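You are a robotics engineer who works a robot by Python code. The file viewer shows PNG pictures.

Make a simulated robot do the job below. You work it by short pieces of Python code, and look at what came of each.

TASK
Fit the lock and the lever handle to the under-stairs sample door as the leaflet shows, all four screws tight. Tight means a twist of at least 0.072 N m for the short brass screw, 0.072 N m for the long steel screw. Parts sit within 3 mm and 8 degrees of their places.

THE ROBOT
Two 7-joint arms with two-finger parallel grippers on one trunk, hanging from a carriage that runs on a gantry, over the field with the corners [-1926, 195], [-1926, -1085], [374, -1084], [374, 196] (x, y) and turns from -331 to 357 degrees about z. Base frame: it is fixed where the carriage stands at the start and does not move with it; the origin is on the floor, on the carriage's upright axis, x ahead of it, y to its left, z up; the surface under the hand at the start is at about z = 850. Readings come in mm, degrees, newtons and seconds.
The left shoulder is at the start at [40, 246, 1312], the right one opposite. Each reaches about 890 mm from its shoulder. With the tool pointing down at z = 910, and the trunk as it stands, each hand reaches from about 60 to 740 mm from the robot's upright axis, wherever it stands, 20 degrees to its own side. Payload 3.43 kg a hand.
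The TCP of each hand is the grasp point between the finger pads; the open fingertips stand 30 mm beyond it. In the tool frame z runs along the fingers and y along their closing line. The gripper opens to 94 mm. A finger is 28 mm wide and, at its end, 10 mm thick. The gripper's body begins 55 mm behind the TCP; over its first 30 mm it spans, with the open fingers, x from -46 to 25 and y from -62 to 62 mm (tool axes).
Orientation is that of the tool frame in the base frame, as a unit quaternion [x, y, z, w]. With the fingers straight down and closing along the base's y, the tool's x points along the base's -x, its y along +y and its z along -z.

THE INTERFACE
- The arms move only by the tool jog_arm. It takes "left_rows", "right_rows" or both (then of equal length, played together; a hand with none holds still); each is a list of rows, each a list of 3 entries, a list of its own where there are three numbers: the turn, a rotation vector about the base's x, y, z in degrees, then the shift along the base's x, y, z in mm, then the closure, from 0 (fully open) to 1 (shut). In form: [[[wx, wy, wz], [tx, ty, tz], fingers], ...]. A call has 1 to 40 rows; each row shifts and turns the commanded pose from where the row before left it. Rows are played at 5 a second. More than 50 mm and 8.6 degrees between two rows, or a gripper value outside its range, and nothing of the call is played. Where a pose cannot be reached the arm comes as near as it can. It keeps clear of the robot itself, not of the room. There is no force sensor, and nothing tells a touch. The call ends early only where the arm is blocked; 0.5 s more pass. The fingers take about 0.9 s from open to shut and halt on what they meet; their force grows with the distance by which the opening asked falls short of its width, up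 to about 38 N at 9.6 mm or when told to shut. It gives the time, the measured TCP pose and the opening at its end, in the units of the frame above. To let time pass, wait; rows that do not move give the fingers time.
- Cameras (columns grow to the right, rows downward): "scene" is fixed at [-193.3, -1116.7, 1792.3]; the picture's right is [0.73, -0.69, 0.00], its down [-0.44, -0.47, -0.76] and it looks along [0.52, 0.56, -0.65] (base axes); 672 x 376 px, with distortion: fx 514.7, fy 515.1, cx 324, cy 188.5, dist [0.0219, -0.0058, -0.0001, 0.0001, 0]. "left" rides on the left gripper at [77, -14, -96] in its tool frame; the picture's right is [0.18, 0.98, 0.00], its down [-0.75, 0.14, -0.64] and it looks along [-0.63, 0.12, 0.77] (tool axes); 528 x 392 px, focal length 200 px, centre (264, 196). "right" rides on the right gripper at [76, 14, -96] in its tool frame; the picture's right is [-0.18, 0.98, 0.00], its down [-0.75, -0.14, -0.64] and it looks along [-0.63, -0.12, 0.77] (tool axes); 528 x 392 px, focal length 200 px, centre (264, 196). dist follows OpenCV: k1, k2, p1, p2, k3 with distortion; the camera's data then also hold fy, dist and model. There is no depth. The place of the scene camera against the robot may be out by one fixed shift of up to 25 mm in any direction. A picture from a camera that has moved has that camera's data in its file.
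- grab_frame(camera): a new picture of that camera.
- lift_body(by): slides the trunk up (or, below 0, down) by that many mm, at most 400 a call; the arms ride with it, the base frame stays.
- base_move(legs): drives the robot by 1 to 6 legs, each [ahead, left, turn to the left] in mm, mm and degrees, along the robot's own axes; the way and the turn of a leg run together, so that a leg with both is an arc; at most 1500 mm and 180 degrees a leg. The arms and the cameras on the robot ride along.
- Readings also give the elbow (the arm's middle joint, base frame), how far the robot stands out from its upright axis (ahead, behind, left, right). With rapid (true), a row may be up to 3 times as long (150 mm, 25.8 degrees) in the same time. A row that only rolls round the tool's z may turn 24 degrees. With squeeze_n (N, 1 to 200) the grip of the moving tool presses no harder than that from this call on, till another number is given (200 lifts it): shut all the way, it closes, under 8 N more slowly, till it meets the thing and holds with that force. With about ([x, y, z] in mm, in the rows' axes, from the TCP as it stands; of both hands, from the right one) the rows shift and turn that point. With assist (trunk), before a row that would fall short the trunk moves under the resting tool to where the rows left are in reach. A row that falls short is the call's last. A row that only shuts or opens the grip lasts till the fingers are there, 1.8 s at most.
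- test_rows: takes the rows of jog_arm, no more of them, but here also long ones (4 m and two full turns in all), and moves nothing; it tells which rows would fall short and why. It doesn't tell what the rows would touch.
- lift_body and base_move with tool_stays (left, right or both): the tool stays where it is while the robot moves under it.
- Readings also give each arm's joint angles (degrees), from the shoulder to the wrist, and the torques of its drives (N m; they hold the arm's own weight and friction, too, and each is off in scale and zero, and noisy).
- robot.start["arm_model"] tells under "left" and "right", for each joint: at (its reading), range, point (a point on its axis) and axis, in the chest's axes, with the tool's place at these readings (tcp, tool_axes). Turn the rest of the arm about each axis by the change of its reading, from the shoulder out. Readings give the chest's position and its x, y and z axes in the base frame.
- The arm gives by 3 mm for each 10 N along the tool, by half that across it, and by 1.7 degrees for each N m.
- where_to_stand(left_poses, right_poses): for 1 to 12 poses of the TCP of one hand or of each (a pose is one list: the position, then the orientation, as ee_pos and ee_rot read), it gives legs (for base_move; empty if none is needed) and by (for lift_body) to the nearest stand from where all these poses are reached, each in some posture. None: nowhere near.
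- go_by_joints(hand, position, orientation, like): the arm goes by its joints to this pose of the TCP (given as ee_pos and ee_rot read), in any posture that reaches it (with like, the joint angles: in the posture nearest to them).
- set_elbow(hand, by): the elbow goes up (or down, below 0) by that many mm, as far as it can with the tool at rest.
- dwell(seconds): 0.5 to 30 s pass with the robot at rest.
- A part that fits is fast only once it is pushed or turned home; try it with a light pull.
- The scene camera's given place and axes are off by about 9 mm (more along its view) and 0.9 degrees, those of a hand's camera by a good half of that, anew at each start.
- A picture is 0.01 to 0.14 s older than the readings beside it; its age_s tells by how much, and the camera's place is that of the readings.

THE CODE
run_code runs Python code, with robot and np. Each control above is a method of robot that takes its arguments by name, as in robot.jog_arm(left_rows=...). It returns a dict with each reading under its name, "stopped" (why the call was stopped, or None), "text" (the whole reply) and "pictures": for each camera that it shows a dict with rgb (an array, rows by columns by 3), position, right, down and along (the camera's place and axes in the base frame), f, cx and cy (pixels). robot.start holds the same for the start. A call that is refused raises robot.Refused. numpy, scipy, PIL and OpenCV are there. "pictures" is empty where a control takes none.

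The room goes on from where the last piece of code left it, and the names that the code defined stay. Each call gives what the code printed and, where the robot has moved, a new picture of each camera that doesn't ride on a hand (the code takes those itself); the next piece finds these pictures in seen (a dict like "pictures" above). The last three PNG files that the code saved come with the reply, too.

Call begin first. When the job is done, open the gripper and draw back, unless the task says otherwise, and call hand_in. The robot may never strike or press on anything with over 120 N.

Request:
begin()

```text
The code runs in /workdir/runs/start0.
time: 0.0
left_ee_pos: [579.0, 95.0, 1108.4]
left_ee_rot: [0.001, 1.0, 0.0, 0.0]
left_opening: 94.1
left_joint angles: [105.3, 12.6, -105.8, 69.5, -83.6, 18.3, 145.8]
left_joint torques: [25.25, -0.95, 10.26, -1.52, -0.15, -0.05, 0.29]
left_elbow: [368.0, 290.7, 1390.8]
right_ee_pos: [391.9, -244.9, 1198.8]
right_ee_rot: [0.0, 1.0, 0.001, 0.0]
right_opening: 94.1
right_joint angles: [-29.1, 138.6, 43.5, 125.8, -65.3, 33.9, 163.6]
right_joint torques: [13.65, 4.13, 6.49, -5.58, -0.12, 0.16, 0.06]
right_elbow: [188.3, -455.3, 1537.8]
trunk travel left (down, up): [-625.0, 156.0]
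robot x, y, heading: [3.1, -2.3, -0.0]
stands out: [632.0, 94.0, 370.0, 535.0]
chest position: [0.5, -0.2, 1312.1]
chest axes: [[1.0, 0.0, 0.0], [0.0, 1.0, 0.0], [0.0, 0.0, 1.0]]
at 0 s; pictures: scene
```

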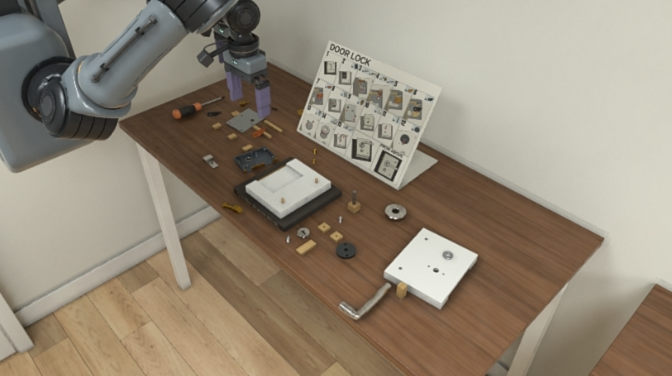

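```python
from PIL import Image
import json,time
def save(p,name,s=1):
    im=Image.fromarray(np.array(p['rgb'],dtype=np.uint8))
    if s!=1: im=im.resize((int(im.width*s),int(im.height*s)),Image.LANCZOS)
    im.save(name)
for c in ['scene','left','right']:
    r=robot.grab_frame(camera=c)
    p=r['pictures'][c]
    print({k:v for k,v in p.items() if k!='rgb'})
    save(p,c+'.png',2)
print(robot.start['arm_model'])
print(robot.start.keys())
print(r['text'])
```

```text
{'position': array([ -193.3, -1116.7,  1792.3]), 'right': array([ 0.7273, -0.6863,  0.    ]), 'down': array([-0.4435, -0.47  , -0.7632]), 'along': array([ 0.5238,  0.555 , -0.6462]), 'f': 514.7, 'cx': 324.0, 'cy': 188.5, 'fy': 515.1, 'dist': array([ 0.0219, -0.0058, -0.0001,  0.0001,  0.    ]), 'model': 'radial', 'age_s': 0.042}
{'position': array([ 501.2,   80.4, 1203.8]), 'right': array([-1.842e-01,  9.829e-01,  5.000e-04]), 'down': array([0.7538, 0.1409, 0.6418]), 'along': array([ 0.6307,  0.1187, -0.7668]), 'f': 200.5, 'cx': 264.0, 'cy': 196.0, 'age_s': 0.04}
{'position': array([ 316.2, -231.1, 1297.1]), 'right': array([ 0.1854,  0.9827, -0.0012]), 'down': array([ 0.7539, -0.1415,  0.6416]), 'along': array([ 0.6303, -0.1199, -0.767 ]), 'f': 200.5, 'cx': 264.0, 'cy': 196.0, 'age_s': 0.034}
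{'left': {'at': [105.26, 12.63, -105.84, 69.49, -83.65, 18.26, 145.81], 'range': [[-66.0, 170.0], [-23.0, 147.0], [-147.0, 147.0], [2.0, 144.0], [-84.0, 84.0], [-115.0, 115.0], [-172.0, 172.0]], 'point': [[40.0, 173.2, 0.0], [40.0, 246.2, 0.0], [135.7, 268.4, 26.1], [367.5, 290.9, 80.5], [558.3, 80.4, 60.6], [578.6, 94.2, -13.6], [578.6, 94.1, -68.6]], 'axis': [[0.0, -1.0, 0.0], [-0.2631, 0.0, 0.9648], [-0.9414, -0.2186, -0.2568], [0.1955, 0.2664, -0.9438], [-0.7855, -0.5336, -0.3134], [-0.5619, 0.8272, -0.0001], [-0.0001, 0.0001, 1.0]], 'slides': [False, False, False, False, False, False, False], 'tcp': [578.6, 94.1, -203.6], 'tool_axes': [[-1.0, 0.0001, -0.0001], [0.0001, 1.0, -0.0001], [0.0001, -0.0001, -1.0]]}, 'right': {'at': [-29.09, 138.56, 43.52, 125.82, -65.34, 33.9, 163.63], 'range': [[-66.0, 170.0], [-23.0, 147.0], [-147.0, 147.0], [2.0, 144.0], [-84.0, 84.0], [-115.0, 115.0], [-172.0, 172.0]], 'point': [[40.0, -173.2, 0.0], [40.0, -246.2, 0.0], [77.0, -313.4, 66.6], [190.2, -454.2, 223.4], [351.0, -233.5, 142.8], [392.9, -245.8, 78.0], [392.9, -245.8, 23.0]], 'axis': [[0.0, -1.0, 0.0], [-0.8738, 0.0, 0.4862], [0.3645, -0.6618, 0.6551], [-0.3685, 0.5436, 0.7541], [0.796, -0.2345, 0.558], [0.2827, 0.9592, -0.0001], [0.0003, -0.0002, -1.0]], 'slides': [False, False, False, False, False, False, False], 'tcp': [392.9, -245.8, -112.0], 'tool_axes': [[-1.0, 0.0008, -0.0003], [0.0008, 1.0, -0.0002], [0.0003, -0.0002, -1.0]]}}
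dict_keys(['stopped', 'text', 'time', 'left_ee_pos', 'left_ee_rot', 'left_opening', 'left_joint angles', 'left_joint torques', 'left_elbow', 'right_ee_pos', 'right_ee_rot', 'right_opening', 'right_joint angles', 'right_joint torques', 'right_elbow', 'trunk travel left (down, up)', 'robot x, y, heading', 'stands out', 'chest position', 'chest axes', 'pictures', 'arm_model'])
taken
at 0 s; pictures: scene.png, left.png, right.png
```

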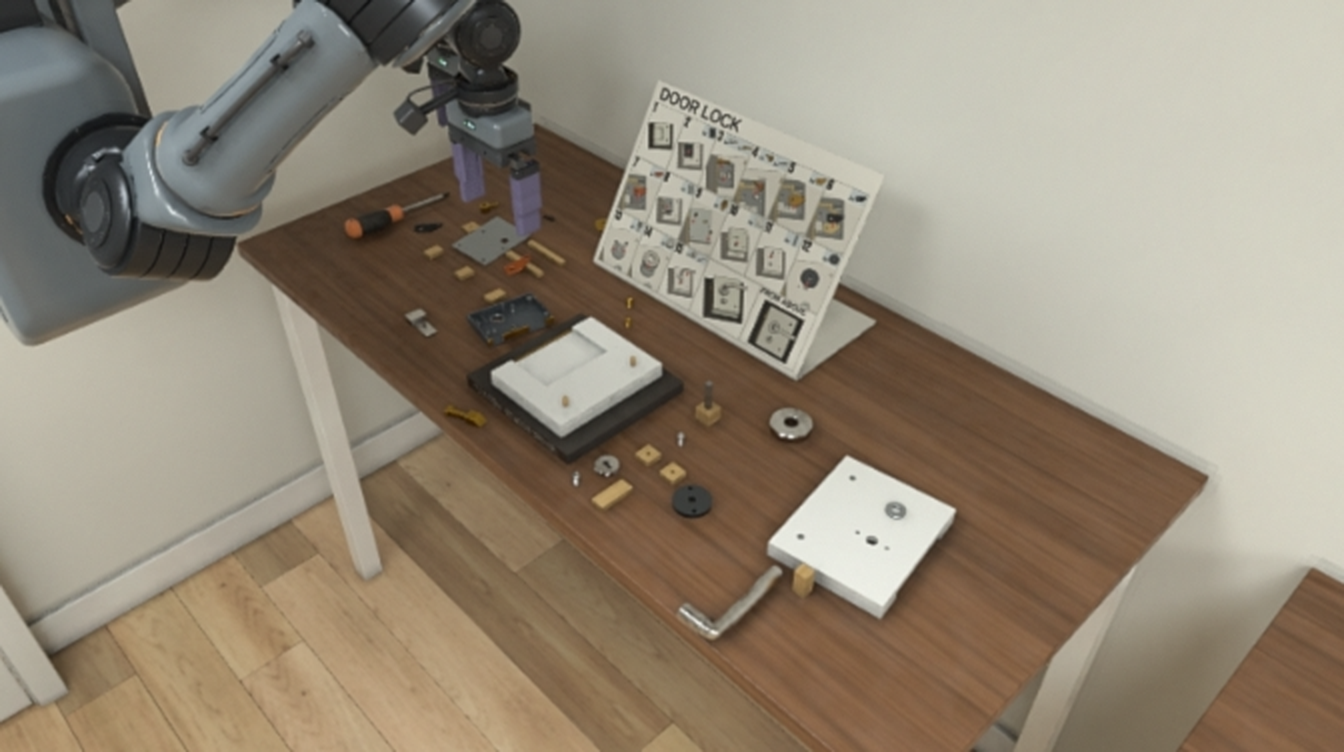

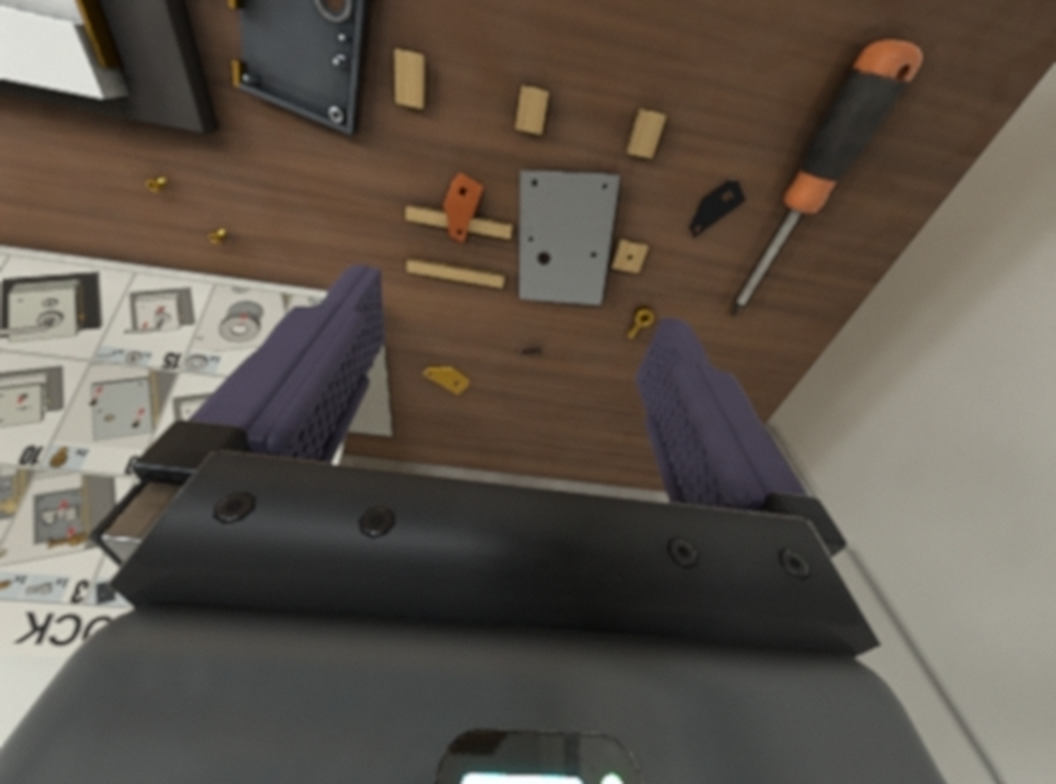

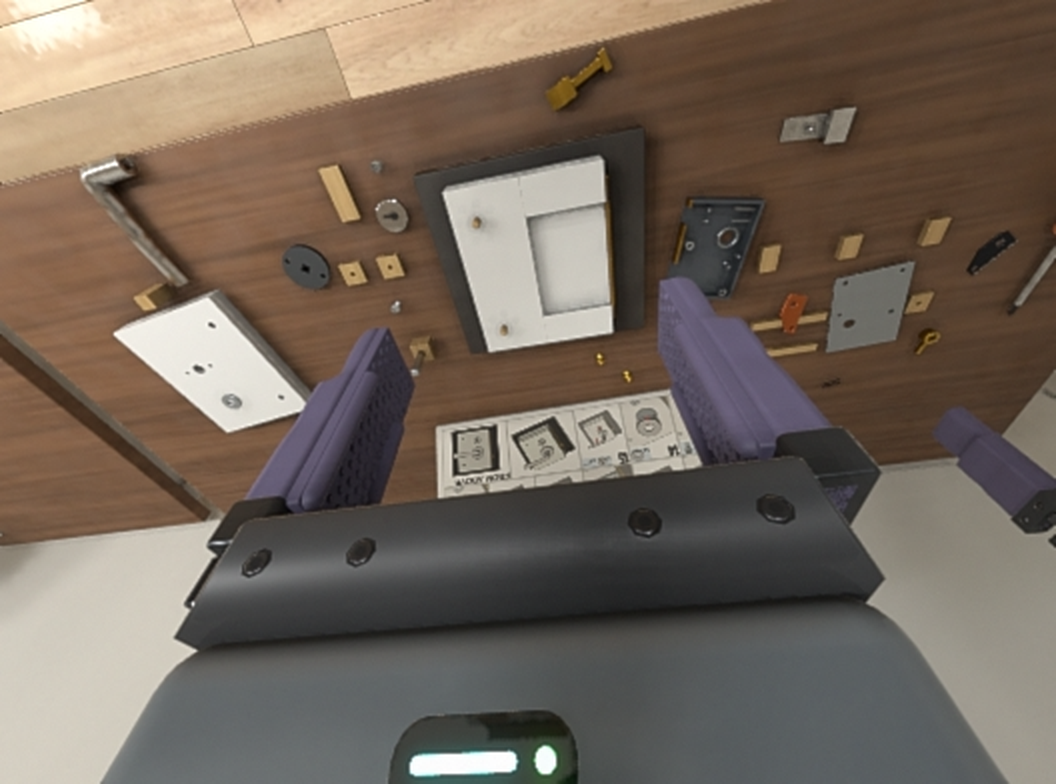

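```python
lib = r'''
import numpy as np, cv2, pickle, os, time
from PIL import Image, ImageDraw
from scipy.spatial.transform import Rotation as Rot
np.set_printoptions(precision=2,suppress=True,linewidth=160)
A=np.array
def unit(v): v=A(v,float); return v/np.linalg.norm(v)
def ray(p,u,v):
    x=(u-p['cx'])/p['f']; y=(v-p['cy'])/p.get('fy',p['f'])
    if 'dist' in p:
        K=np.eye(3)
        x,y=cv2.undistortPoints(A([[[x,y]]],float),K,A(p['dist'],float))[0,0]
    return A(p['right'])*x+A(p['down'])*y+A(p['along'])
def onz(p,u,v,z):
    d=ray(p,u,v); o=A(p['position'],float)
    return o+d*(z-o[2])/d[2]
def proj(p,X):
    X=np.atleast_2d(A(X,float))-A(p['position'])
    z=X@A(p['along']); x=X@A(p['right'])/z; y=X@A(p['down'])/z
    if 'dist' in p:
        r2=x*x+y*y; k=1+p['dist'][0]*r2+p['dist'][1]*r2*r2; x=x*k;y=y*k
    return np.stack([p['cx']+p['f']*x,p['cy']+p.get('fy',p['f'])*y],-1)
def tri(obs):
    M=np.zeros((3,3));b=np.zeros(3)
    for p,u,v in obs:
        d=unit(ray(p,u,v));Q=np.eye(3)-np.outer(d,d);M+=Q;b+=Q@A(p['position'])
    X=np.linalg.solve(M,b)
    return X,[float(np.round(np.linalg.norm(proj(p,X)[0]-[u,v]),2)) for p,u,v in obs]
def save(p,name,s=1,box=None,flip=False):
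    a=p['rgb'] if isinstance(p,dict) else p
    im=Image.fromarray(np.array(a,dtype=np.uint8))
    if box: im=im.crop(box)
    if s!=1: im=im.resize((int(im.width*s),int(im.height*s)),Image.BICUBIC)
    if flip: im=im.rotate(180)
    im.save(name)
'''
open('lib1.py','w').write(lib); exec(lib)
S0=robot.start['pictures']['scene']
for n,(u,v) in dict(bl=(595,262),br=(797,377),door=(570,380),top=(860,530),sd=(375,222),tcorner=(240,248),tc2=(1208,478),tc3=(540,125),handle=(715,630),cover=(490,240),case=(512,320)).items():
    print(n,onz(S0,u/2,v/2,850))
import os; print(os.getcwd())
```

```text
bl [706.71 -37.12 850.  ]
br [ 723.94 -452.18  850.  ]
door [ 485.94 -236.59  850.  ]
top [ 560.64 -689.65  850.  ]
sd [511.97 314.17 850.  ]
tcorner [305.86 396.34 850.  ]
tc2 [ 949.33 -936.05  850.  ]
tc3 [945.98 403.27 850.  ]
handle [ 329.42 -669.94  850.  ]
cover [621.68 133.29 850.  ]
case [512.31 -68.88 850.  ]
/workdir/runs/start0
at 0 s; pictures: none, as the robot has not moved
```

```python
for (u,v),y in [((659,81),-33),((884,175),-448)]:
    d=ray(S0,u/2,v/2);o=S0['position'];print(o+d*(y-o[1])/d[1])
lib2 = r'''
DOWN=Rot.from_quat([0,1,0,0])
def Rz(a): return Rot.from_euler('z',a,degrees=True)
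def Ry(a): return Rot.from_euler('y',a,degrees=True)
def Rx(a): return Rot.from_euler('x',a,degrees=True)
ST={}
def upd(r):
    if 'left_ee_pos' in r:
        for k,v in r.items():
            if k not in('pictures','text'): ST[k]=v
    if r.get('stopped'): print('STOPPED:',r['stopped'],'|',r['text'][:400])
    return r
def pos(h): return A(ST[h+'_ee_pos'],float)
def rot(h): return Rot.from_quat(ST[h+'_ee_rot'])
def opening(h): return ST[h+'_opening']
def joints(h): return A(ST[h+'_joint angles'])
def yaw_of(R):
    m=(R*DOWN.inv()).as_matrix(); return np.degrees(np.arctan2(m[1,0],m[0,0]))
def st(h):
    R=rot(h); z=R.as_matrix()[:,2]
    print(h,'pos',pos(h),'yaw %.1f'%yaw_of(R),'z',np.round(z,3).tolist(),'open',opening(h),'j',joints(h).tolist(),'t',ST['time'])
def mkrows(p0,R0,p1,R1,g,step=40,astep=8,n=None):
    dp=A(p1,float)-A(p0,float); w=np.degrees((R1*R0.inv()).as_rotvec())
    if n is None: n=int(max(1,np.ceil(np.linalg.norm(dp)/step),np.ceil(np.linalg.norm(w)/astep)))
    return [[(w/n).tolist(),(dp/n).tolist(),float(g)] for i in range(n)]
def jog(h,rows,**kw):
    r=None
    for i in range(0,len(rows),40):
        r=upd(robot.jog_arm(**{h+'_rows':rows[i:i+40]},**kw))
        if r.get('stopped'): break
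    return r
PICS=globals().get('PICS',[])
def grab(c):
    r=robot.grab_frame(camera=c); p=dict(r['pictures'][c])
    if c!='scene': p['tcp']=pos(c); p['R']=rot(c).as_matrix(); p['open']=opening(c)
    p['cam']=c; p['id']=len(PICS); PICS.append(p)
    return p
'''
open('lib2.py','w').write(lib2); exec(lib2)
upd(robot.start); st('left'); st('right')
r=robot.grab_frame(camera='left'); print(r.keys())
for ang in [60,90]:
  for flip in [0,180,-180]:
    R=Ry(-ang)*Rz(flip*0.999)*DOWN
    rows=mkrows(pos('right'),rot('right'),[560,-245,1080],R,0,n=10)
    t=robot.test_rows(right_rows=rows); print(ang,flip,t['text'])
```

```text
[ 852.71  -33.   1113.76]
[ 867.15 -448.   1114.17]
left pos [ 579.    95.  1108.4] yaw -0.1 z [0.0, 0.0, -1.0] open 94.1 j [105.3, 12.6, -105.8, 69.5, -83.6, 18.3, 145.8] t 0.0
right pos [ 391.9 -244.9 1198.8] yaw 0.0 z [0.0, 0.002, -1.0] open 94.1 j [-29.1, 138.6, 43.5, 125.8, -65.3, 33.9, 163.6] t 0.0
dict_keys(['stopped', 'text', 'taken', 'pictures'])
60 0 every row is in reach
60 180 right hand would fall short: row 3, 4, 5, 6, 7, 8, 9, 10 (row 3: joint 2, 5 at its end (1 is at the shoulder); short by 20.0 mm and 17.0 degrees; another posture of the arm reaches the last pose; with assist the robot looks for a place from which the rows are in reach)
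60 -180 right hand would fall short: row 2, 3, 4, 5, 6, 7, 8, 9, 10 (row 2: joint 5, 7 at its end (1 is at the shoulder); short by 18.0 mm and 16.0 degrees; another posture of the arm reaches the last pose; with assist the robot looks for a place from which the rows are in reach)
90 0 right hand would fall short: row 9, 10 (row 9: joint 1, 2 at its end (1 is at the shoulder); short by 6.0 mm and 3.0 degrees; another posture of the arm reaches the last pose; with assist the robot looks for a place from which the rows are in reach)
90 180 right hand would fall short: row 2, 3, 4, 5, 6, 7, 8, 9, 10 (row 2: joint 2, 5 at its end (1 is at the shoulder); short by 14.0 mm and 12.0 degrees; another posture of the arm reaches the last pose; with assist the robot looks for a place from which the rows are in reach)
90 -180 right hand would fall short: row 2, 3, 4, 5, 6, 7, 8, 9, 10 (row 2: joint 1, 7 at its end (1 is at the shoulder); short by 9.0 mm and 7.0 degrees; another posture of the arm reaches the last pose; with assist the robot looks for a place from which the rows are in reach)
at 0 s; pictures: scene
```

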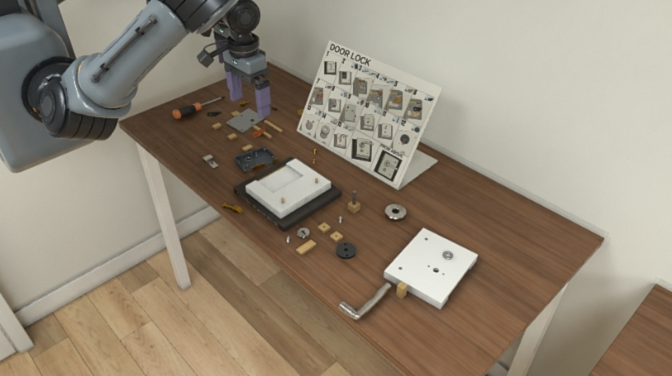

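```python
lib3=r'''
def go(h,p=None,R=None,g=None,step=40,astep=8,n=None,test=True,**kw):
    p0=pos(h);R0=rot(h)
    if p is None:p=p0
    if R is None:R=R0
    if g is None:g=G[h]
    rows=mkrows(p0,R0,p,R,g,step,astep,n)
    if test and not kw.get('assist'):
        t=robot.test_rows(**{h+'_rows':rows[:40]})
        if 'every row is in reach' not in t['text']:
            raise RuntimeError(t['text'])
    G[h]=g
    return jog(h,rows,**kw)
def rect(p,O,U,V,w,h,s,interp=cv2.INTER_CUBIC):
    # picture of the plane O+U*x+V*y, x in 0..w, y in 0..h, s px/mm
    xs,ys=np.meshgrid((np.arange(int(w*s))+.5)/s,(np.arange(int(h*s))+.5)/s)
    X=A(O,float)+xs[...,None]*A(U,float)+ys[...,None]*A(V,float)
    uv=proj(p,X.reshape(-1,3)).reshape(xs.shape+(2,)).astype(np.float32)
    return cv2.remap(np.asarray(p['rgb'],np.uint8),uv[...,0],uv[...,1],interp)
'''
G={'left':0,'right':0}
open('lib3.py','w').write(lib3); exec(lib3)
r=go('right',[680,-257,1100],Ry(-45)*DOWN); st('right'); print(r['text'])
p=grab('right'); save(p,'a.png',2,flip=True)
LO=A([853,-33,1114.]);LU=unit([15,-415,0]);LV=unit([-145,-4,-264])
save(rect(p,LO-10*LU-10*LV,LU,LV,440,320,3),'b.png')
```

```text
right pos [ 682.2 -260.7 1101.9] yaw -0.2 z [0.702, -0.003, -0.713] open 94.1 j [-61.3, 144.4, 43.2, 94.6, -34.5, -16.7, 146.2] t 2.1
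time: 2.1
left_ee_pos: [579.0, 94.9, 1108.5]
left_ee_rot: [0.001, 1.0, 0.0, 0.0]
left_opening: 94.1
left_joint angles: [105.3, 12.6, -105.8, 69.5, -83.7, 18.3, 145.8]
left_joint torques: [24.58, -0.15, 10.77, -1.56, -0.07, -0.05, 0.32]
left_elbow: [367.1, 289.0, 1391.5]
right_ee_pos: [682.2, -260.7, 1101.9]
right_ee_rot: [0.002, 0.925, -0.001, 0.379]
right_opening: 94.1
right_joint angles: [-61.3, 144.4, 43.2, 94.6, -34.5, -16.7, 146.2]
right_joint torques: [21.46, 1.82, 8.07, -4.26, 0.76, -0.55, 0.1]
right_elbow: [304.1, -427.8, 1429.5]
right joints allow a turn about the tool's z of: [30.0, -320.0]
trunk travel left (down, up): [-625.0, 156.0]
robot x, y, heading: [3.1, -2.3, -0.0]
stands out: [713.0, 94.0, 370.0, 511.0]
chest position: [0.3, -1.0, 1310.9]
chest axes: [[1.0, -0.0001, 0.0], [0.0001, 1.0, -0.0001], [0.0, 0.0001, 1.0]]
at 2 s; pictures: scene, a.png, b.png
```

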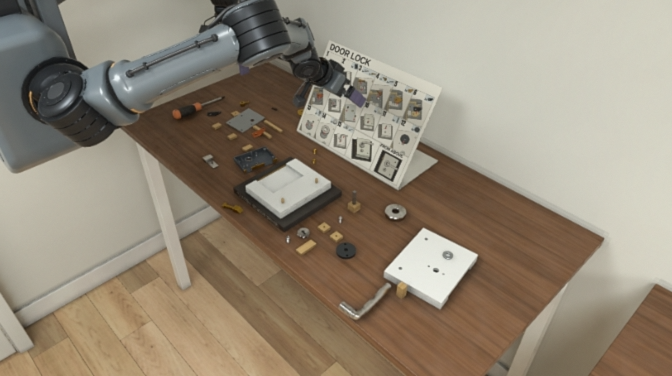

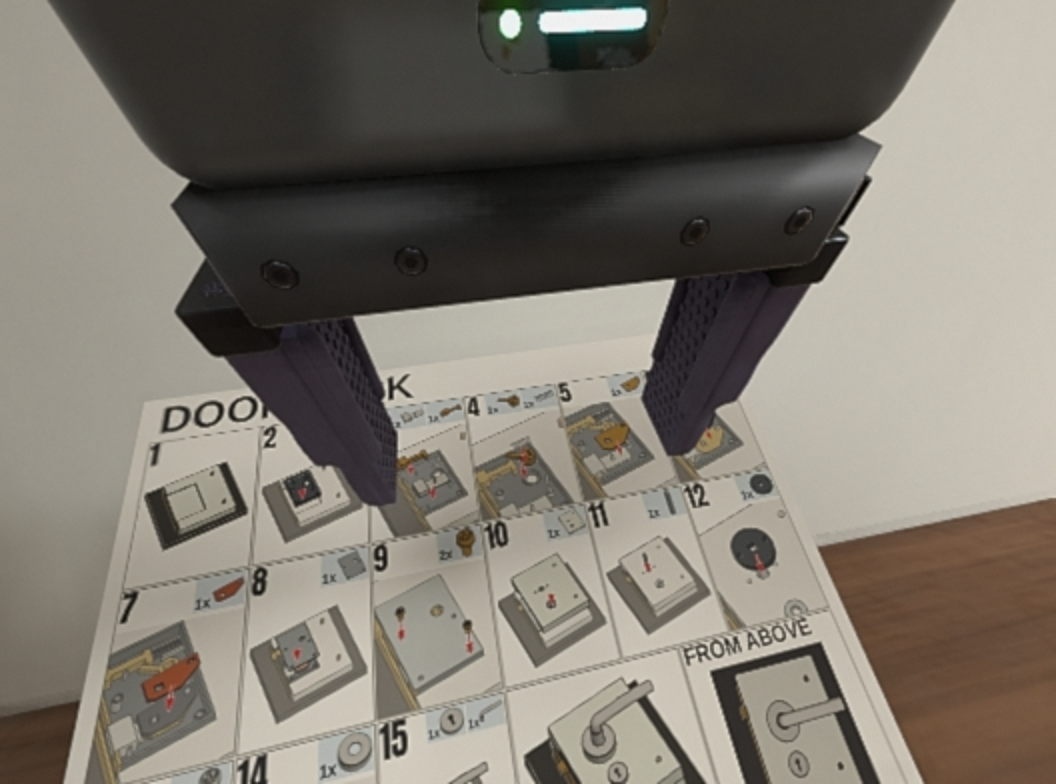

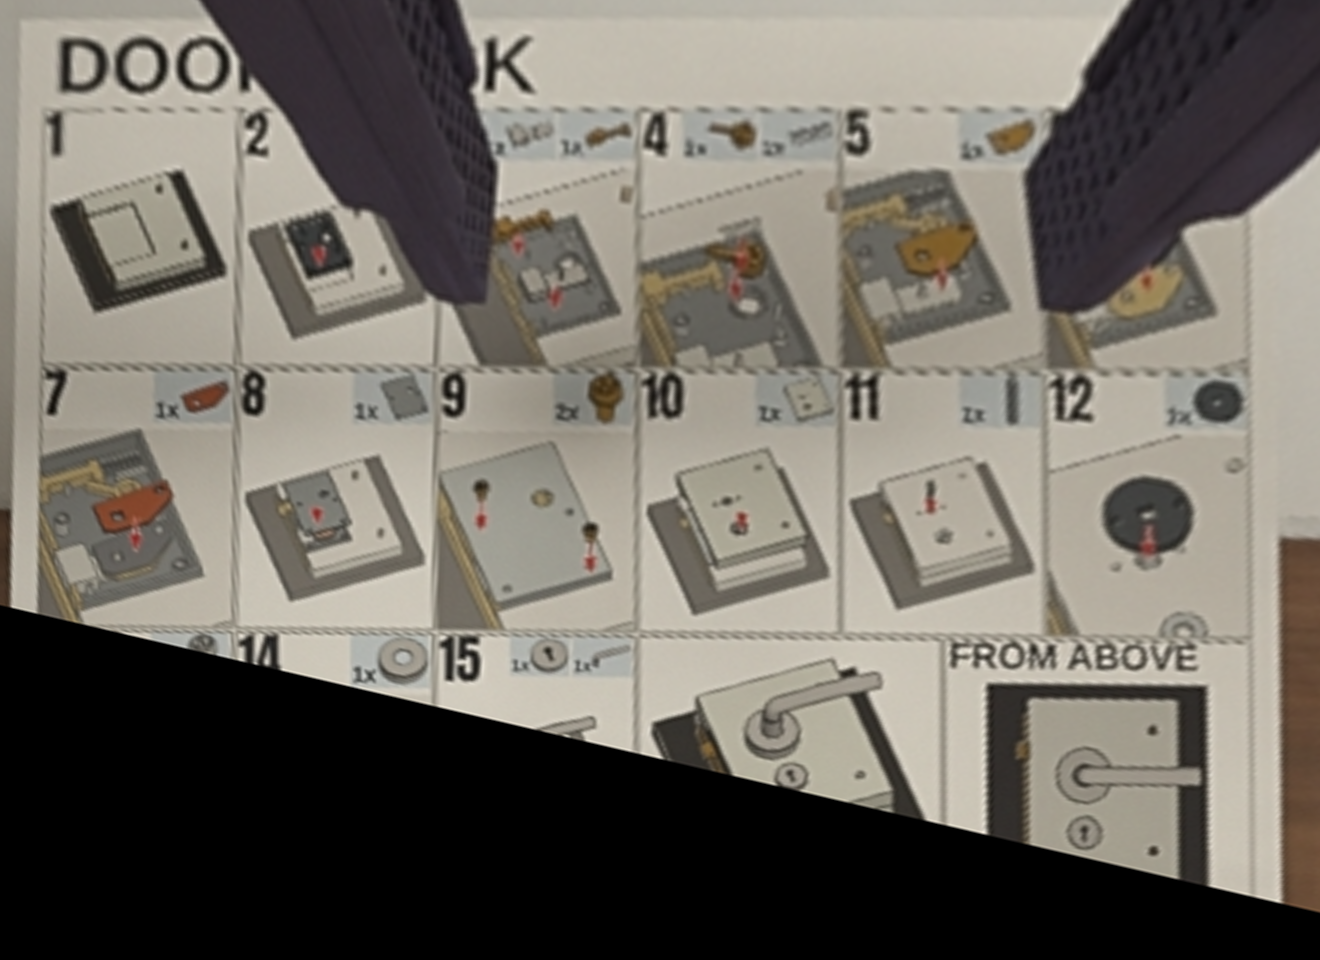

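```python
pL1=p
r=go('right',[640,-245,1010],Ry(-40)*DOWN); st('right')
p=grab('right'); pL2=p; save(p,'a.png',2,flip=True)
save(rect(p,LO-10*LU-10*LV,LU,LV,440,320,3),'b.png')
```

```text
Traceback (most recent call last):
  File "code5", line 3, in <module>
    r=go('right',[640,-245,1010],Ry(-40)*DOWN); st('right')
RuntimeError: right hand would fall short: row 3 (row 3: joint 1, 2 at its end (1 is at the shoulder); short by 13.0 mm and 1.0 degrees; another posture of the arm reaches the last pose; with assist the robot looks for a place from which the rows are in reach)
at 2 s; pictures: scene
```

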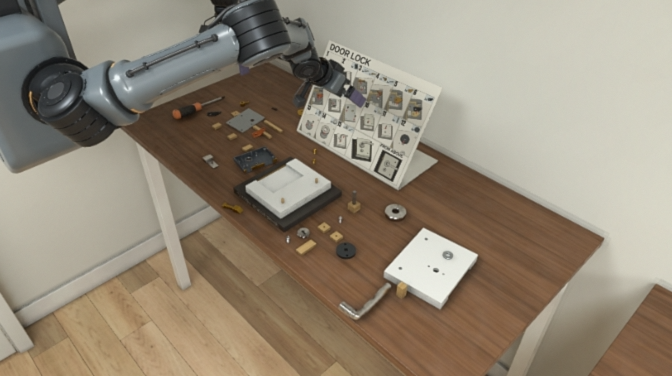

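```python
lib4=r'''
from scipy.optimize import least_squares
AM=robot.start['arm_model']
def fk(h,q,allpts=False):
    m=AM[h]; Rm=np.eye(3); t=np.zeros(3); pts=[]
    for i in range(7):
        a=unit(m['axis'][i]); c=A(m['point'][i]); pts.append(Rm@c+t)
        Ri=Rot.from_rotvec(a*np.radians(q[i]-m['at'][i])).as_matrix()
        t=t+Rm@(c-Ri@c); Rm=Rm@Ri
    p=Rm@A(m['tcp'])+t; R=Rm@A(m['tool_axes']).T
    if allpts: return p,R,A(pts)
    return p,R
def chest():
    return A(ST['chest position'],float),A(ST['chest axes'],float).T
def iks(h,p,R,ch=None,n=30,seed=0,q0s=None):
    c,C=ch if ch is not None else chest()
    pc=C.T@(A(p,float)-c); Rc=C.T@R.as_matrix()
    rg=A(AM[h]['range']); mid=rg.mean(1); half=(rg[:,1]-rg[:,0])/2
    rs=np.random.RandomState(seed); out=[]
    def res(q):
        pp,RR=fk(h,q)
        return np.r_[pp-pc,np.degrees(Rot.from_matrix(RR@Rc.T).as_rotvec())*3,((q-mid)/half)**3*0.5]
    for k in range(n if q0s is None else len(q0s)):
        q0=mid+half*rs.uniform(-.8,.8,7) if q0s is None else np.clip(q0s[k],rg[:,0]+.1,rg[:,1]-.1)
        s=least_squares(res,q0,bounds=(rg[:,0],rg[:,1]),max_nfev=80)
        if np.linalg.norm(s.fun[:6])<1 and all(np.abs(s.x-o[1]).max()>10 for o in out):
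            out.append((float(np.min(np.minimum(s.x-rg[:,0],rg[:,1]-s.x))),s.x,C@fk(h,s.x,True)[2][3]+c))
    out.sort(key=lambda o:-o[0]); return out
'''
open('lib4.py','w').write(lib4); exec(lib4)
print(fk('right',joints('right'))[0]+chest()[0],pos('right'))
t0=time.time()
for h,p_,R in [('right',[500,-245,950],DOWN),('right',[640,-245,1010],Ry(-40)*DOWN),('left',[500,245,950],DOWN),('right',[500,-245,950],Rz(90)*DOWN),('right',[500,-245,950],Rz(180)*DOWN),('right',[500,-245,950],Rz(-90)*DOWN)]:
    print(h,p_,yaw_of(R))
    for o in iks(h,p_,R,n=12): print('  %.0f'%o[0],np.round(o[1]),np.round(o[2]))
print(time.time()-t0)
```

```text
[ 681.7  -261.07 1103.34] [ 682.2 -260.7 1101.9]
right [500, -245, 950] 0.0
right [640, -245, 1010] 0.0
  34 [ 25.  11.  -2.  96. -47. -76.  50.] [ 209. -311. 1023.]
  30 [ 23.   7.   0.  97. -33. -78.  34.] [ 198. -286. 1012.]
  29 [ 27.  15.  -5.  95. -55. -73.  62.] [ 217. -333. 1033.]
  27 [ 61.  45. -65.  94. -57. -43. 115.] [ 273. -468. 1198.]
  26 [ 21.   3.   1.  99. -18. -79.  19.] [ 191. -268. 1007.]
left [500, 245, 950] 0.0
right [500, -245, 950] 89.99999999999999
  17 [  96.   39. -116.   95.  -67.    2.   56.] [ 321. -439. 1325.]
right [500, -245, 950] 180.0
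  18 [  97.   39. -118.   96.  -66.    3.  -33.] [ 322. -437. 1332.]
right [500, -245, 950] -89.99999999999999
  19 [  98.   38. -120.   96.  -65.    4. -123.] [ 323. -435. 1336.]
9.29078722000122
at 2 s; pictures: none, as the robot has not moved
```

```python
r=go('right',[630,-245,1100],Ry(-40)*DOWN); st('right')
r=upd(robot.lift_body(by=-90)); st('right'); st('left')
p=grab('right'); pL2=p; save(p,'a.png',2,flip=True)
save(rect(p,LO-10*LU-10*LV,LU,LV,440,320,3),'b.png')
```

```text
right pos [ 626.9 -243.9 1100.1] yaw 0.2 z [0.651, -0.003, -0.759] open 94.1 j [-57.7, 142.5, 43.7, 104.9, -40.7, -18.1, 151.8] t 3.0
right pos [ 626.4 -244.2 1012.4] yaw 0.1 z [0.649, 0.001, -0.76] open 94.1 j [-58.3, 142.1, 44.5, 104.8, -41.3, -18.3, 151.5] t 4.7
left pos [ 578.1   94.7 1017.9] yaw -0.1 z [0.0, 0.0, -1.0] open 94.1 j [105.2, 12.6, -105.8, 69.4, -83.7, 18.2, 145.7] t 4.7
at 5 s; pictures: scene, a.png, b.png
```

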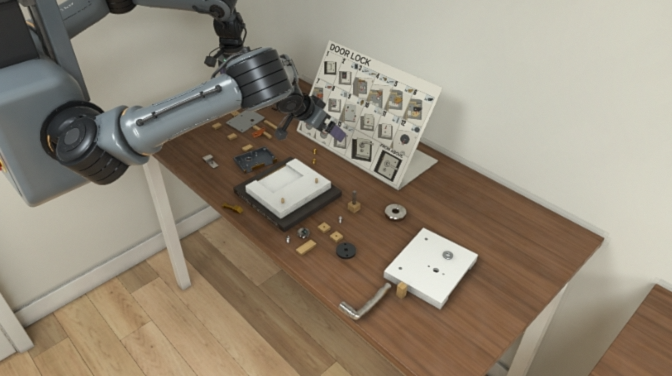

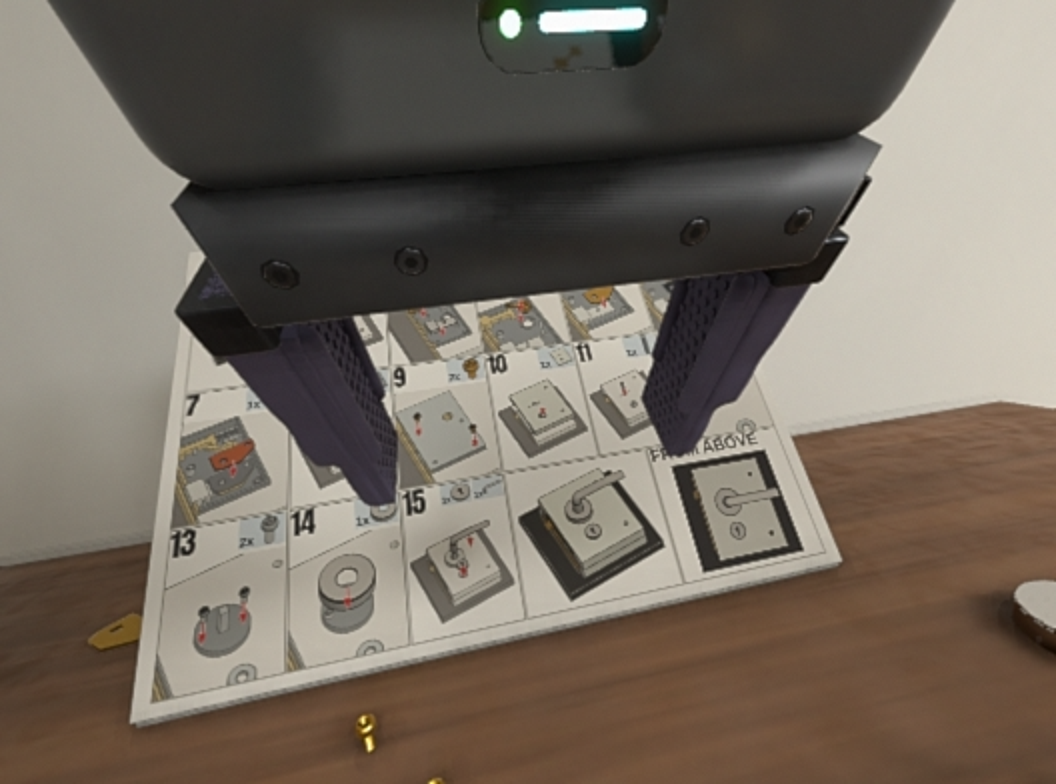

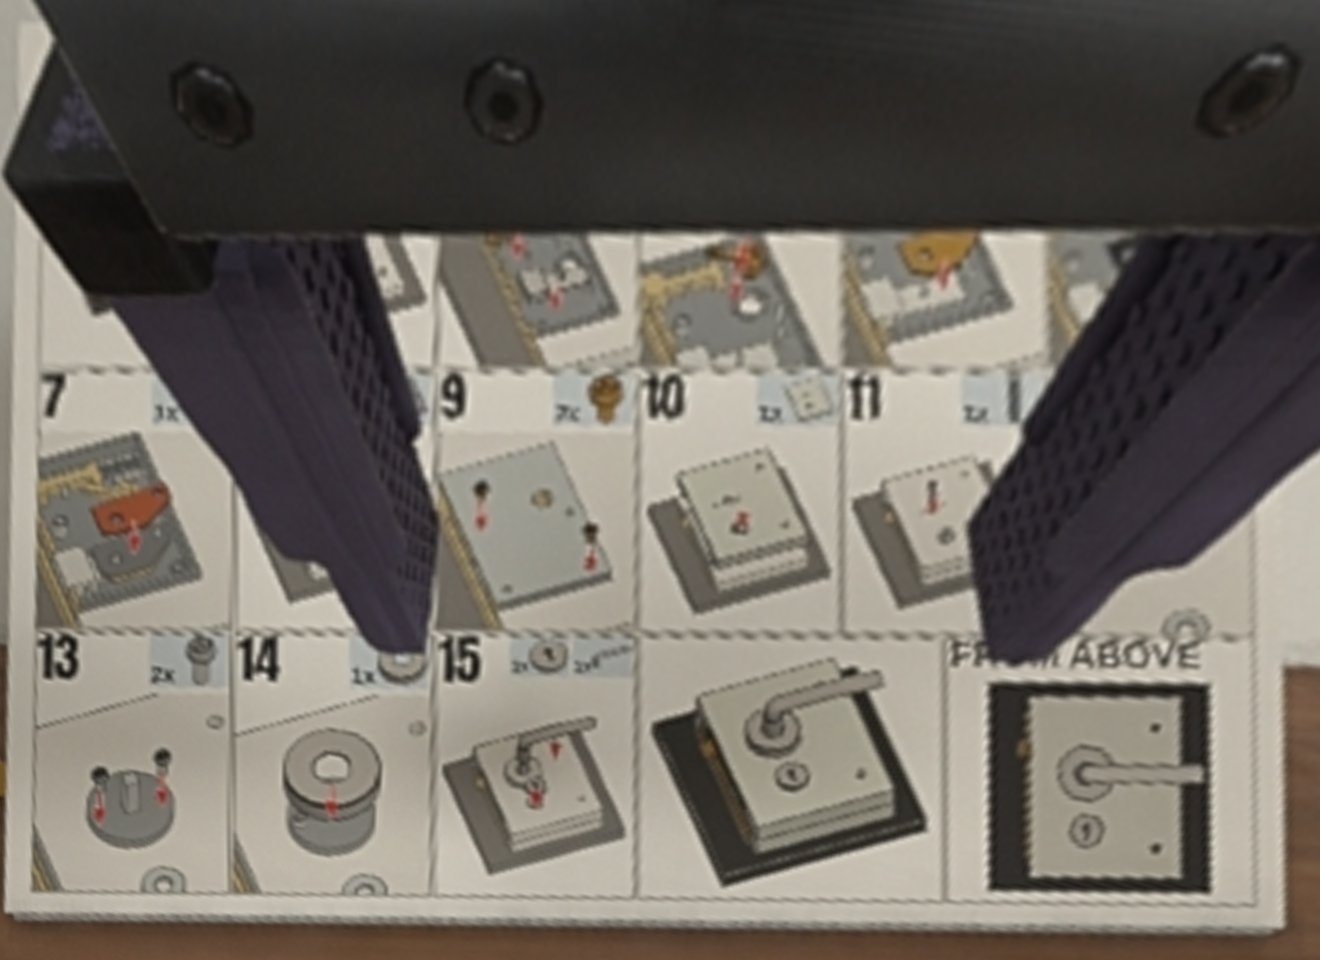

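```python
LN=unit(np.cross(LV,LU)); 
if LN[0]>0: LN=-LN
print(LN)
def cam_in_tool(p):
    R=p['R']; return R.T@(A(p['position'])-p['tcp']), R.T@np.stack([p['right'],p['down'],p['along']],1)
CT,CR=cam_in_tool(pL2); print(CT,CR)
def leafpose(i,j,tilt=25,clear=25):
    C=LO+LU*(37+67.2*i)+LV*(70+87*j)
    R=Ry(-tilt)*DOWN; M=R.as_matrix()
    d=M@CR@A([0,(120-196)/200.5,1])
    tips=[M@(A([14,y,30])-CT) for y in(-57,57)]
    dist=clear+max(-t@LN for t in tips)
    cam=C-d*dist/(-d@LN)
    return cam-M@CT,R
for j in range(3):
    for i in (1,5): print(i,j,leafpose(i,j)[0])
r=upd(robot.lift_body(by=60)); 
PAN={}
def panel(p,i,j,s=8): return rect(p,LO+LU*(0+67.2*i)+LV*(24+87*j),LU,LV,74,94,s)
def shoot(i,j):
    t,R=leafpose(i,j)
    go('right',t,R,assist='trunk' if False else None) if False else go('right',t,R)
    p=grab('right'); PAN[i,j]=p; print(i,j,t,pos('right'))
go('right',[690,-245,1110],Ry(-25)*DOWN)
for i in (3,4,5): shoot(i,0)
save(np.hstack([panel(PAN[i,0],i,0) for i in (3,4,5)]),'a.png')
```

```text
[-0.88 -0.03  0.48]
[ 76.28  14.51 -95.27] [[-0.18 -0.75 -0.63]
 [ 0.98 -0.14 -0.12]
 [ 0.   -0.64  0.77]]
1 0 [ 812.76 -142.   1122.39]
5 0 [ 822.47 -410.62 1122.39]
1 1 [ 770.88 -143.15 1046.14]
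5 1 [ 780.59 -411.78 1046.14]
1 2 [ 729.   -144.31  969.89]
5 2 [ 738.71 -412.93  969.89]
Traceback (most recent call last):
  File "code8", line 25, in <module>
    go('right',[690,-245,1110],Ry(-25)*DOWN)
    ~~^^^^^^^^^^^^^^^^^^^^^^^^^^^^^^^^^^^^^^
RuntimeError: right hand would fall short: row 2 (row 2: joint 1, 2 at its end (1 is at the shoulder); short by 17.0 mm and 4.0 degrees; another posture of the arm reaches the last pose; with assist the robot looks for a place from which the rows are in reach)
at 6 s; pictures: scene
```

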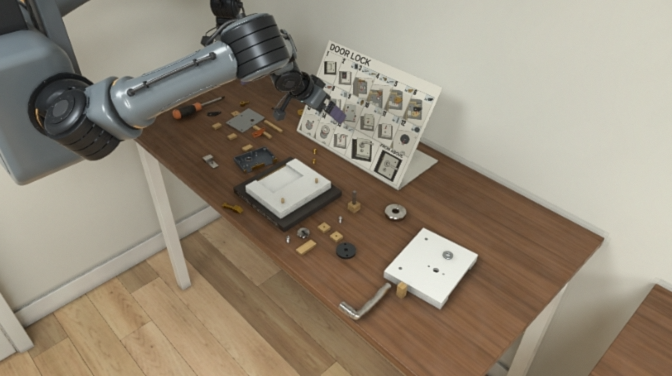

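```python
lib5=r'''
def rodr(a,th):
    K=A([[0,-a[2],a[1]],[a[2],0,-a[0]],[-a[1],a[0],0]]); return np.eye(3)+np.sin(th)*K+(1-np.cos(th))*K@K
AX={h:[unit(a) for a in AM[h]['axis']] for h in AM}
def fkj(h,q):
    m=AM[h]; Rm=np.eye(3); t=np.zeros(3); P=[];Ax=[]
    for i in range(7):
        a=AX[h][i]; c=A(m['point'][i]); P.append(Rm@c+t); Ax.append(Rm@a)
        Ri=rodr(a,np.radians(q[i]-m['at'][i])); t=t+Rm@(c-Ri@c); Rm=Rm@Ri
    p=Rm@A(m['tcp'])+t; R=Rm@A(m['tool_axes']).T; P=A(P);Ax=A(Ax)
    J=np.vstack([np.cross(Ax,p-P).T,Ax.T*200])
    return p,R,J,P
def ik1(h,pc,Rc,q,it=60,center=True):
    rg=A(AM[h]['range']); mid=rg.mean(1); half=(rg[:,1]-rg[:,0])/2; q=A(q,float).copy()
    for k in range(it):
        p,R,J,P=fkj(h,q)
        e=np.r_[pc-p,cv2.Rodrigues(Rc@R.T)[0].ravel()*200]
        Jp=J.T@np.linalg.inv(J@J.T+np.eye(6)*25)
        dq=np.degrees(Jp@e)
        if center and k<it-8:
            u=(q-mid)/half; gr=-(u**7)*40*100/half; gr[6]=0
            dq+=(np.eye(7)-np.linalg.pinv(J)@J)@gr
        mx=np.abs(dq).max()
        if mx>15: dq*=15/mx
        q=q+dq; q[6]=(q[6]+180)%360-180; q[:6]=np.clip(q[:6],rg[:6,0],rg[:6,1])
    return q,np.linalg.norm(e),P[3]
def iks(h,p,R,ch=None,n=12,seed=0):
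    c,C=ch if ch is not None else chest()
    pc=C.T@(A(p,float)-c); Rc=C.T@R.as_matrix()
    rg=A(AM[h]['range']); mid=rg.mean(1); half=(rg[:,1]-rg[:,0])/2
    rs=np.random.RandomState(seed); out=[]
    for k in range(n):
        q,e,el=ik1(h,pc,Rc,mid+half*rs.uniform(-.8,.8,7))
        if e<1 and all(np.abs(q-o[1]).max()>15 for o in out):
            out.append((float(np.min(np.minimum(q-rg[:,0],rg[:,1]-q)[:6])),q,C@el+c))
    out.sort(key=lambda o:-o[0]); return out
'''
open('lib5.py','w').write(lib5); exec(lib5)
t0=time.time()
for cz in (1150,1312,1460):
  for x in (350,500,650):
    for y in (-50,-245,-400):
        o=iks('right',[x,y,900],DOWN,ch=(A([0,0,cz]),np.eye(3)),n=8)
        print(cz,x,y,[('%.0f'%a[0],np.round(a[1]).astype(int).tolist(),np.round(a[2]).astype(int).tolist()) for a in o[:2]])
print(time.time()-t0)
```

```text
1150 350 -50 [('20', [118, 16, -115, 124, -61, 13, -164], [342, -310, 1293])]
1150 350 -245 [('9', [122, 52, -124, 135, -71, 8, 169], [245, -496, 1256]), ('8', [-47, 135, 40, 136, -59, 10, 170], [241, -471, 1307])]
1150 350 -400 [('16', [-22, 122, 7, 128, -58, 12, 140], [135, -533, 1306]), ('9', [132, -14, 133, 129, 42, 15, 164], [301, -188, 1360])]
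1150 500 -50 [('20', [113, 11, -120, 93, -64, 22, 171], [357, -283, 1269])]
1150 500 -245 [('16', [116, 38, -125, 102, -68, 16, 151], [302, -436, 1257])]
1150 500 -400 [('12', [-49, 135, 28, 98, -57, 23, 134], [246, -477, 1292]), ('10', [118, 54, -129, 95, -74, 15, 127], [241, -507, 1235])]
1150 650 -50 [('9', [103, -11, -138, 38, -65, 47, 144], [365, -161, 1202]), ('2', [55, -13, -18, 56, 20, -113, 2], [325, -161, 985])]
1150 650 -245 [('14', [106, 16, -129, 53, -70, 33, 128], [366, -314, 1220]), ('8', [107, -15, 132, 54, 68, 35, -130], [365, -179, 1225])]
1150 650 -400 [('15', [104, 4, 132, 43, 68, 40, -140], [372, -291, 1210]), ('11', [103, 24, -134, 40, -73, 37, 107], [355, -363, 1201])]
1312 350 -50 [('21', [90, 14, -119, 111, -63, -10, -175], [375, -301, 1299]), ('1', [2, 5, -38, 115, 12, -114, 27], [76, -254, 974])]
1312 350 -245 [('18', [86, 51, -115, 121, -66, -17, 157], [272, -493, 1283]), ('1', [-10, 7, -6, 124, 14, -114, -5], [10, -283, 975])]
1312 350 -400 [('14', [67, 76, -91, 114, -70, -15, 126], [143, -567, 1267]), ('10', [102, -13, 135, 117, 47, -6, 173], [372, -194, 1362])]
1312 500 -50 [('20', [89, 10, -116, 80, -64, 3, 161], [378, -277, 1291]), ('5', [23, -3, -34, 86, 33, -110, 1], [197, -212, 1012])]
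1312 500 -245 [('19', [88, 38, -114, 91, -65, -2, 142], [324, -432, 1290]), ('4', [14, 3, -5, 97, 11, -111, -6], [153, -260, 991])]
1312 500 -400 [('18', [86, 54, -111, 84, -66, 0, 120], [262, -503, 1285]), ('10', [95, -13, 127, 86, 55, 7, -164], [376, -195, 1325])]
1312 650 -50 [('13', [56, -10, -11, 29, -39, -84, 54], [333, -180, 1152]), ('9', [49, -14, -12, 41, 3, -91, 15], [306, -159, 1118])]
1312 650 -245 [('19', [48, -4, -6, 43, 52, -92, -45], [313, -221, 1111]), ('18', [42, 0, 3, 55, -13, -97, 11], [289, -249, 1081])]
1312 650 -400 [('29', [56, 6, 9, 31, 50, -84, -60], [335, -286, 1148]), ('24', [48, 13, 12, 42, -29, -91, 11], [303, -328, 1113])]
1460 350 -50 [('24', [-1, 1, -40, 92, 41, -90, -1], [57, -233, 1120]), ('24', [-2, 1, -25, 93, -33, -90, 59], [54, -239, 1120])]
1460 350 -245 [('26', [53, 47, -97, 99, -58, -29, 135], [239, -474, 1304]), ('25', [-11, 2, -10, 101, 43, -90, -33], [6, -252, 1122])]
1460 350 -400 [('32', [45, 64, -87, 94, -52, -20, 112], [165, -538, 1337]), ('20', [-7, -3, 23, 98, 12, -90, -36], [27, -241, 1120])]
1460 500 -50 [('21', [63, 5, -101, 52, -63, -13, 137], [340, -245, 1299]), ('20', [26, -3, -23, 58, -48, -80, 69], [212, -218, 1168])]
1460 500 -245 [('28', [16, 5, 3, 70, -47, -85, 43], [163, -275, 1144]), ('25', [62, 31, -99, 67, -59, -13, 124], [309, -396, 1314])]
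1460 500 -400 [('33', [18, 12, 18, 63, -47, -82, 25], [171, -328, 1157]), ('27', [60, 44, -95, 60, -57, -6, 105], [269, -457, 1324])]
1460 650 -50 []
1460 650 -245 []
1460 650 -400 []
6.601317882537842
at 6 s; pictures: none, as the robot has not moved
```

```python
r=upd(robot.lift_body(by=130)); st('right')
go('right',[450,-300,1250],Ry(-15)*DOWN); st('right')
o=iks('right',[450,-300,1250],Rz(20)*DOWN,n=16)
for a in o: print(a)
```

```text
right pos [ 624.9 -244.6 1200.7] yaw 0.1 z [0.649, 0.001, -0.76] open 94.1 j [-58.1, 142.3, 44.1, 104.8, -40.9, -18.2, 151.5] t 8.1
right pos [ 451.4 -300.6 1248.8] yaw -0.1 z [0.26, 0.002, -0.966] open 94.1 j [-36.2, 127.2, 41.0, 124.7, -64.1, 9.4, 154.4] t 9.6
(10.212540016102963, array([ 135.47,   47.84, -131.63,  113.34,  -73.79,   24.29,  128.09]), array([ 227.26, -481.44, 1570.39]))
(10.126484073648925, array([-37.66, 136.87,  37.71, 114.44, -64.79,  27.59, 130.42]), array([ 219.44, -463.56, 1601.61]))
(0.0, array([145.9 , -22.13, 147.  , 116.55,  42.79,  33.49, 167.72]), array([ 242.06, -134.29, 1661.1 ]))
at 10 s; pictures: scene
```

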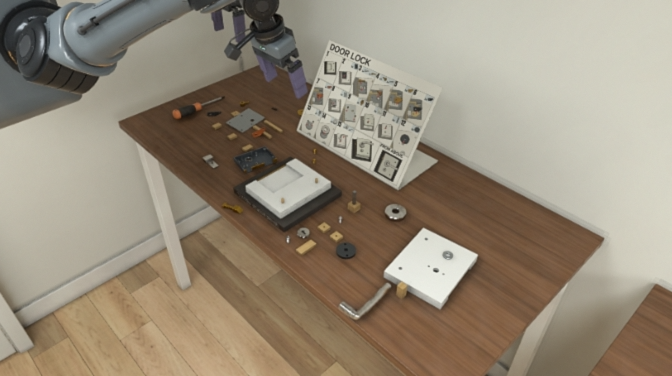

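```python
try:
    r=upd(robot.go_by_joints(hand='right',position=[470,-330,1150],orientation=(Ry(-15)*DOWN).as_quat().tolist(),like=[110,45,-120,105,-62,15,135])); print(r['text'])
except Exception as e: print(e)
```

```text
time: 15.6
left_ee_pos: [577.2, 94.4, 1208.4]
left_ee_rot: [0.001, 1.0, 0.0, 0.0]
left_opening: 94.1
left_joint angles: [105.3, 12.6, -105.9, 69.6, -83.6, 18.3, 145.9]
left_joint torques: [25.07, -0.23, 10.58, -1.68, -0.22, -0.07, 0.31]
left_elbow: [366.4, 288.6, 1492.5]
right_ee_pos: [471.2, -329.7, 1149.4]
right_ee_rot: [0.002, 0.991, 0.001, 0.132]
right_opening: 94.1
right_joint angles: [112.6, 62.8, -118.9, 117.6, -68.5, -7.1, 143.0]
right_joint torques: [15.02, -4.39, 9.16, -1.57, 0.27, -0.01, 0.07]
right_elbow: [210.0, -535.3, 1464.9]
trunk travel left (down, up): [-725.0, 56.0]
robot x, y, heading: [3.1, -2.3, -0.0]
stands out: [632.0, 94.0, 370.0, 614.0]
chest position: [-0.2, -0.6, 1411.6]
chest axes: [[1.0, 0.0, 0.0001], [0.0, 1.0, 0.0], [-0.0001, 0.0, 1.0]]
at 16 s; pictures: scene
```

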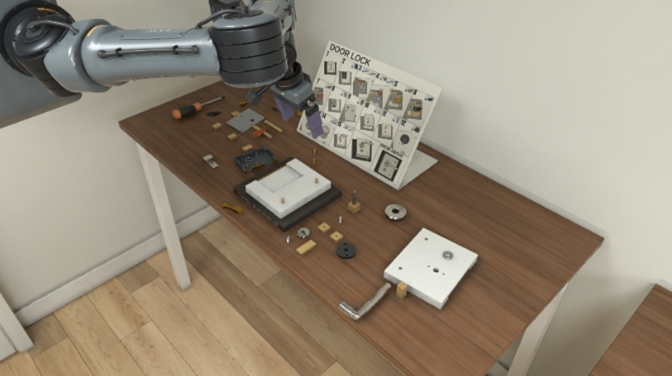

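```python
print(onz(S0,50/2,652/2,0),onz(S0,440/2,435/2,0))
go('left',[430,200,1200],Rz(-20)*DOWN); st('left')
r=upd(robot.base_move(legs=[[140,0,0]])); print(r['text'])
go('right',[720,-300,1130],Ry(-25)*DOWN)
for i in (3,4,5): shoot(i,0)
save(np.hstack([panel(PAN[i,0],i,0) for i in (3,4,5)]),'a.png')
```

```text
[-220.76  628.58    0.  ] [722.24 618.33   0.  ]
left pos [ 432.   199.4 1199.6] yaw -19.7 z [0.001, -0.004, -1.0] open 94.1 j [119.9, 39.7, -118.1, 117.8, -72.0, 16.3, 145.3] t 17.0
time: 18.4
left_ee_pos: [567.9, 201.0, 1199.8]
left_ee_rot: [0.168, 0.986, -0.001, -0.001]
left_opening: 94.1
left_joint angles: [119.9, 39.6, -118.1, 117.7, -72.1, 16.5, 145.5]
left_joint torques: [18.69, -3.82, 10.57, -1.81, -0.18, -0.15, 0.3]
left_elbow: [426.4, 441.6, 1538.9]
right_ee_pos: [607.9, -328.4, 1150.2]
right_ee_rot: [-0.004, 0.991, 0.001, 0.131]
right_opening: 94.1
right_joint angles: [112.5, 62.7, -118.9, 117.5, -68.5, -6.8, 142.4]
right_joint torques: [15.66, -3.71, 8.99, -1.28, 0.36, -0.15, 0.05]
right_elbow: [350.6, -533.3, 1467.5]
trunk travel left (down, up): [-726.0, 55.0]
robot x, y, heading: [137.4, -0.7, 0.4]
stands out: [499.0, 94.0, 519.0, 614.0]
chest position: [136.2, 0.6, 1413.7]
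chest axes: [[1.0, 0.004, 0.0], [-0.004, 1.0, 0.0], [0.0, 0.0, 1.0]]
3 0 [ 817.61 -276.31 1122.39] [ 818.  -275.4 1122.3]
4 0 [ 820.04 -343.46 1122.39] [ 820.3 -346.8 1123.7]
5 0 [ 822.47 -410.62 1122.39] [ 824.1 -408.5 1121.4]
at 23 s; pictures: scene, a.png
```

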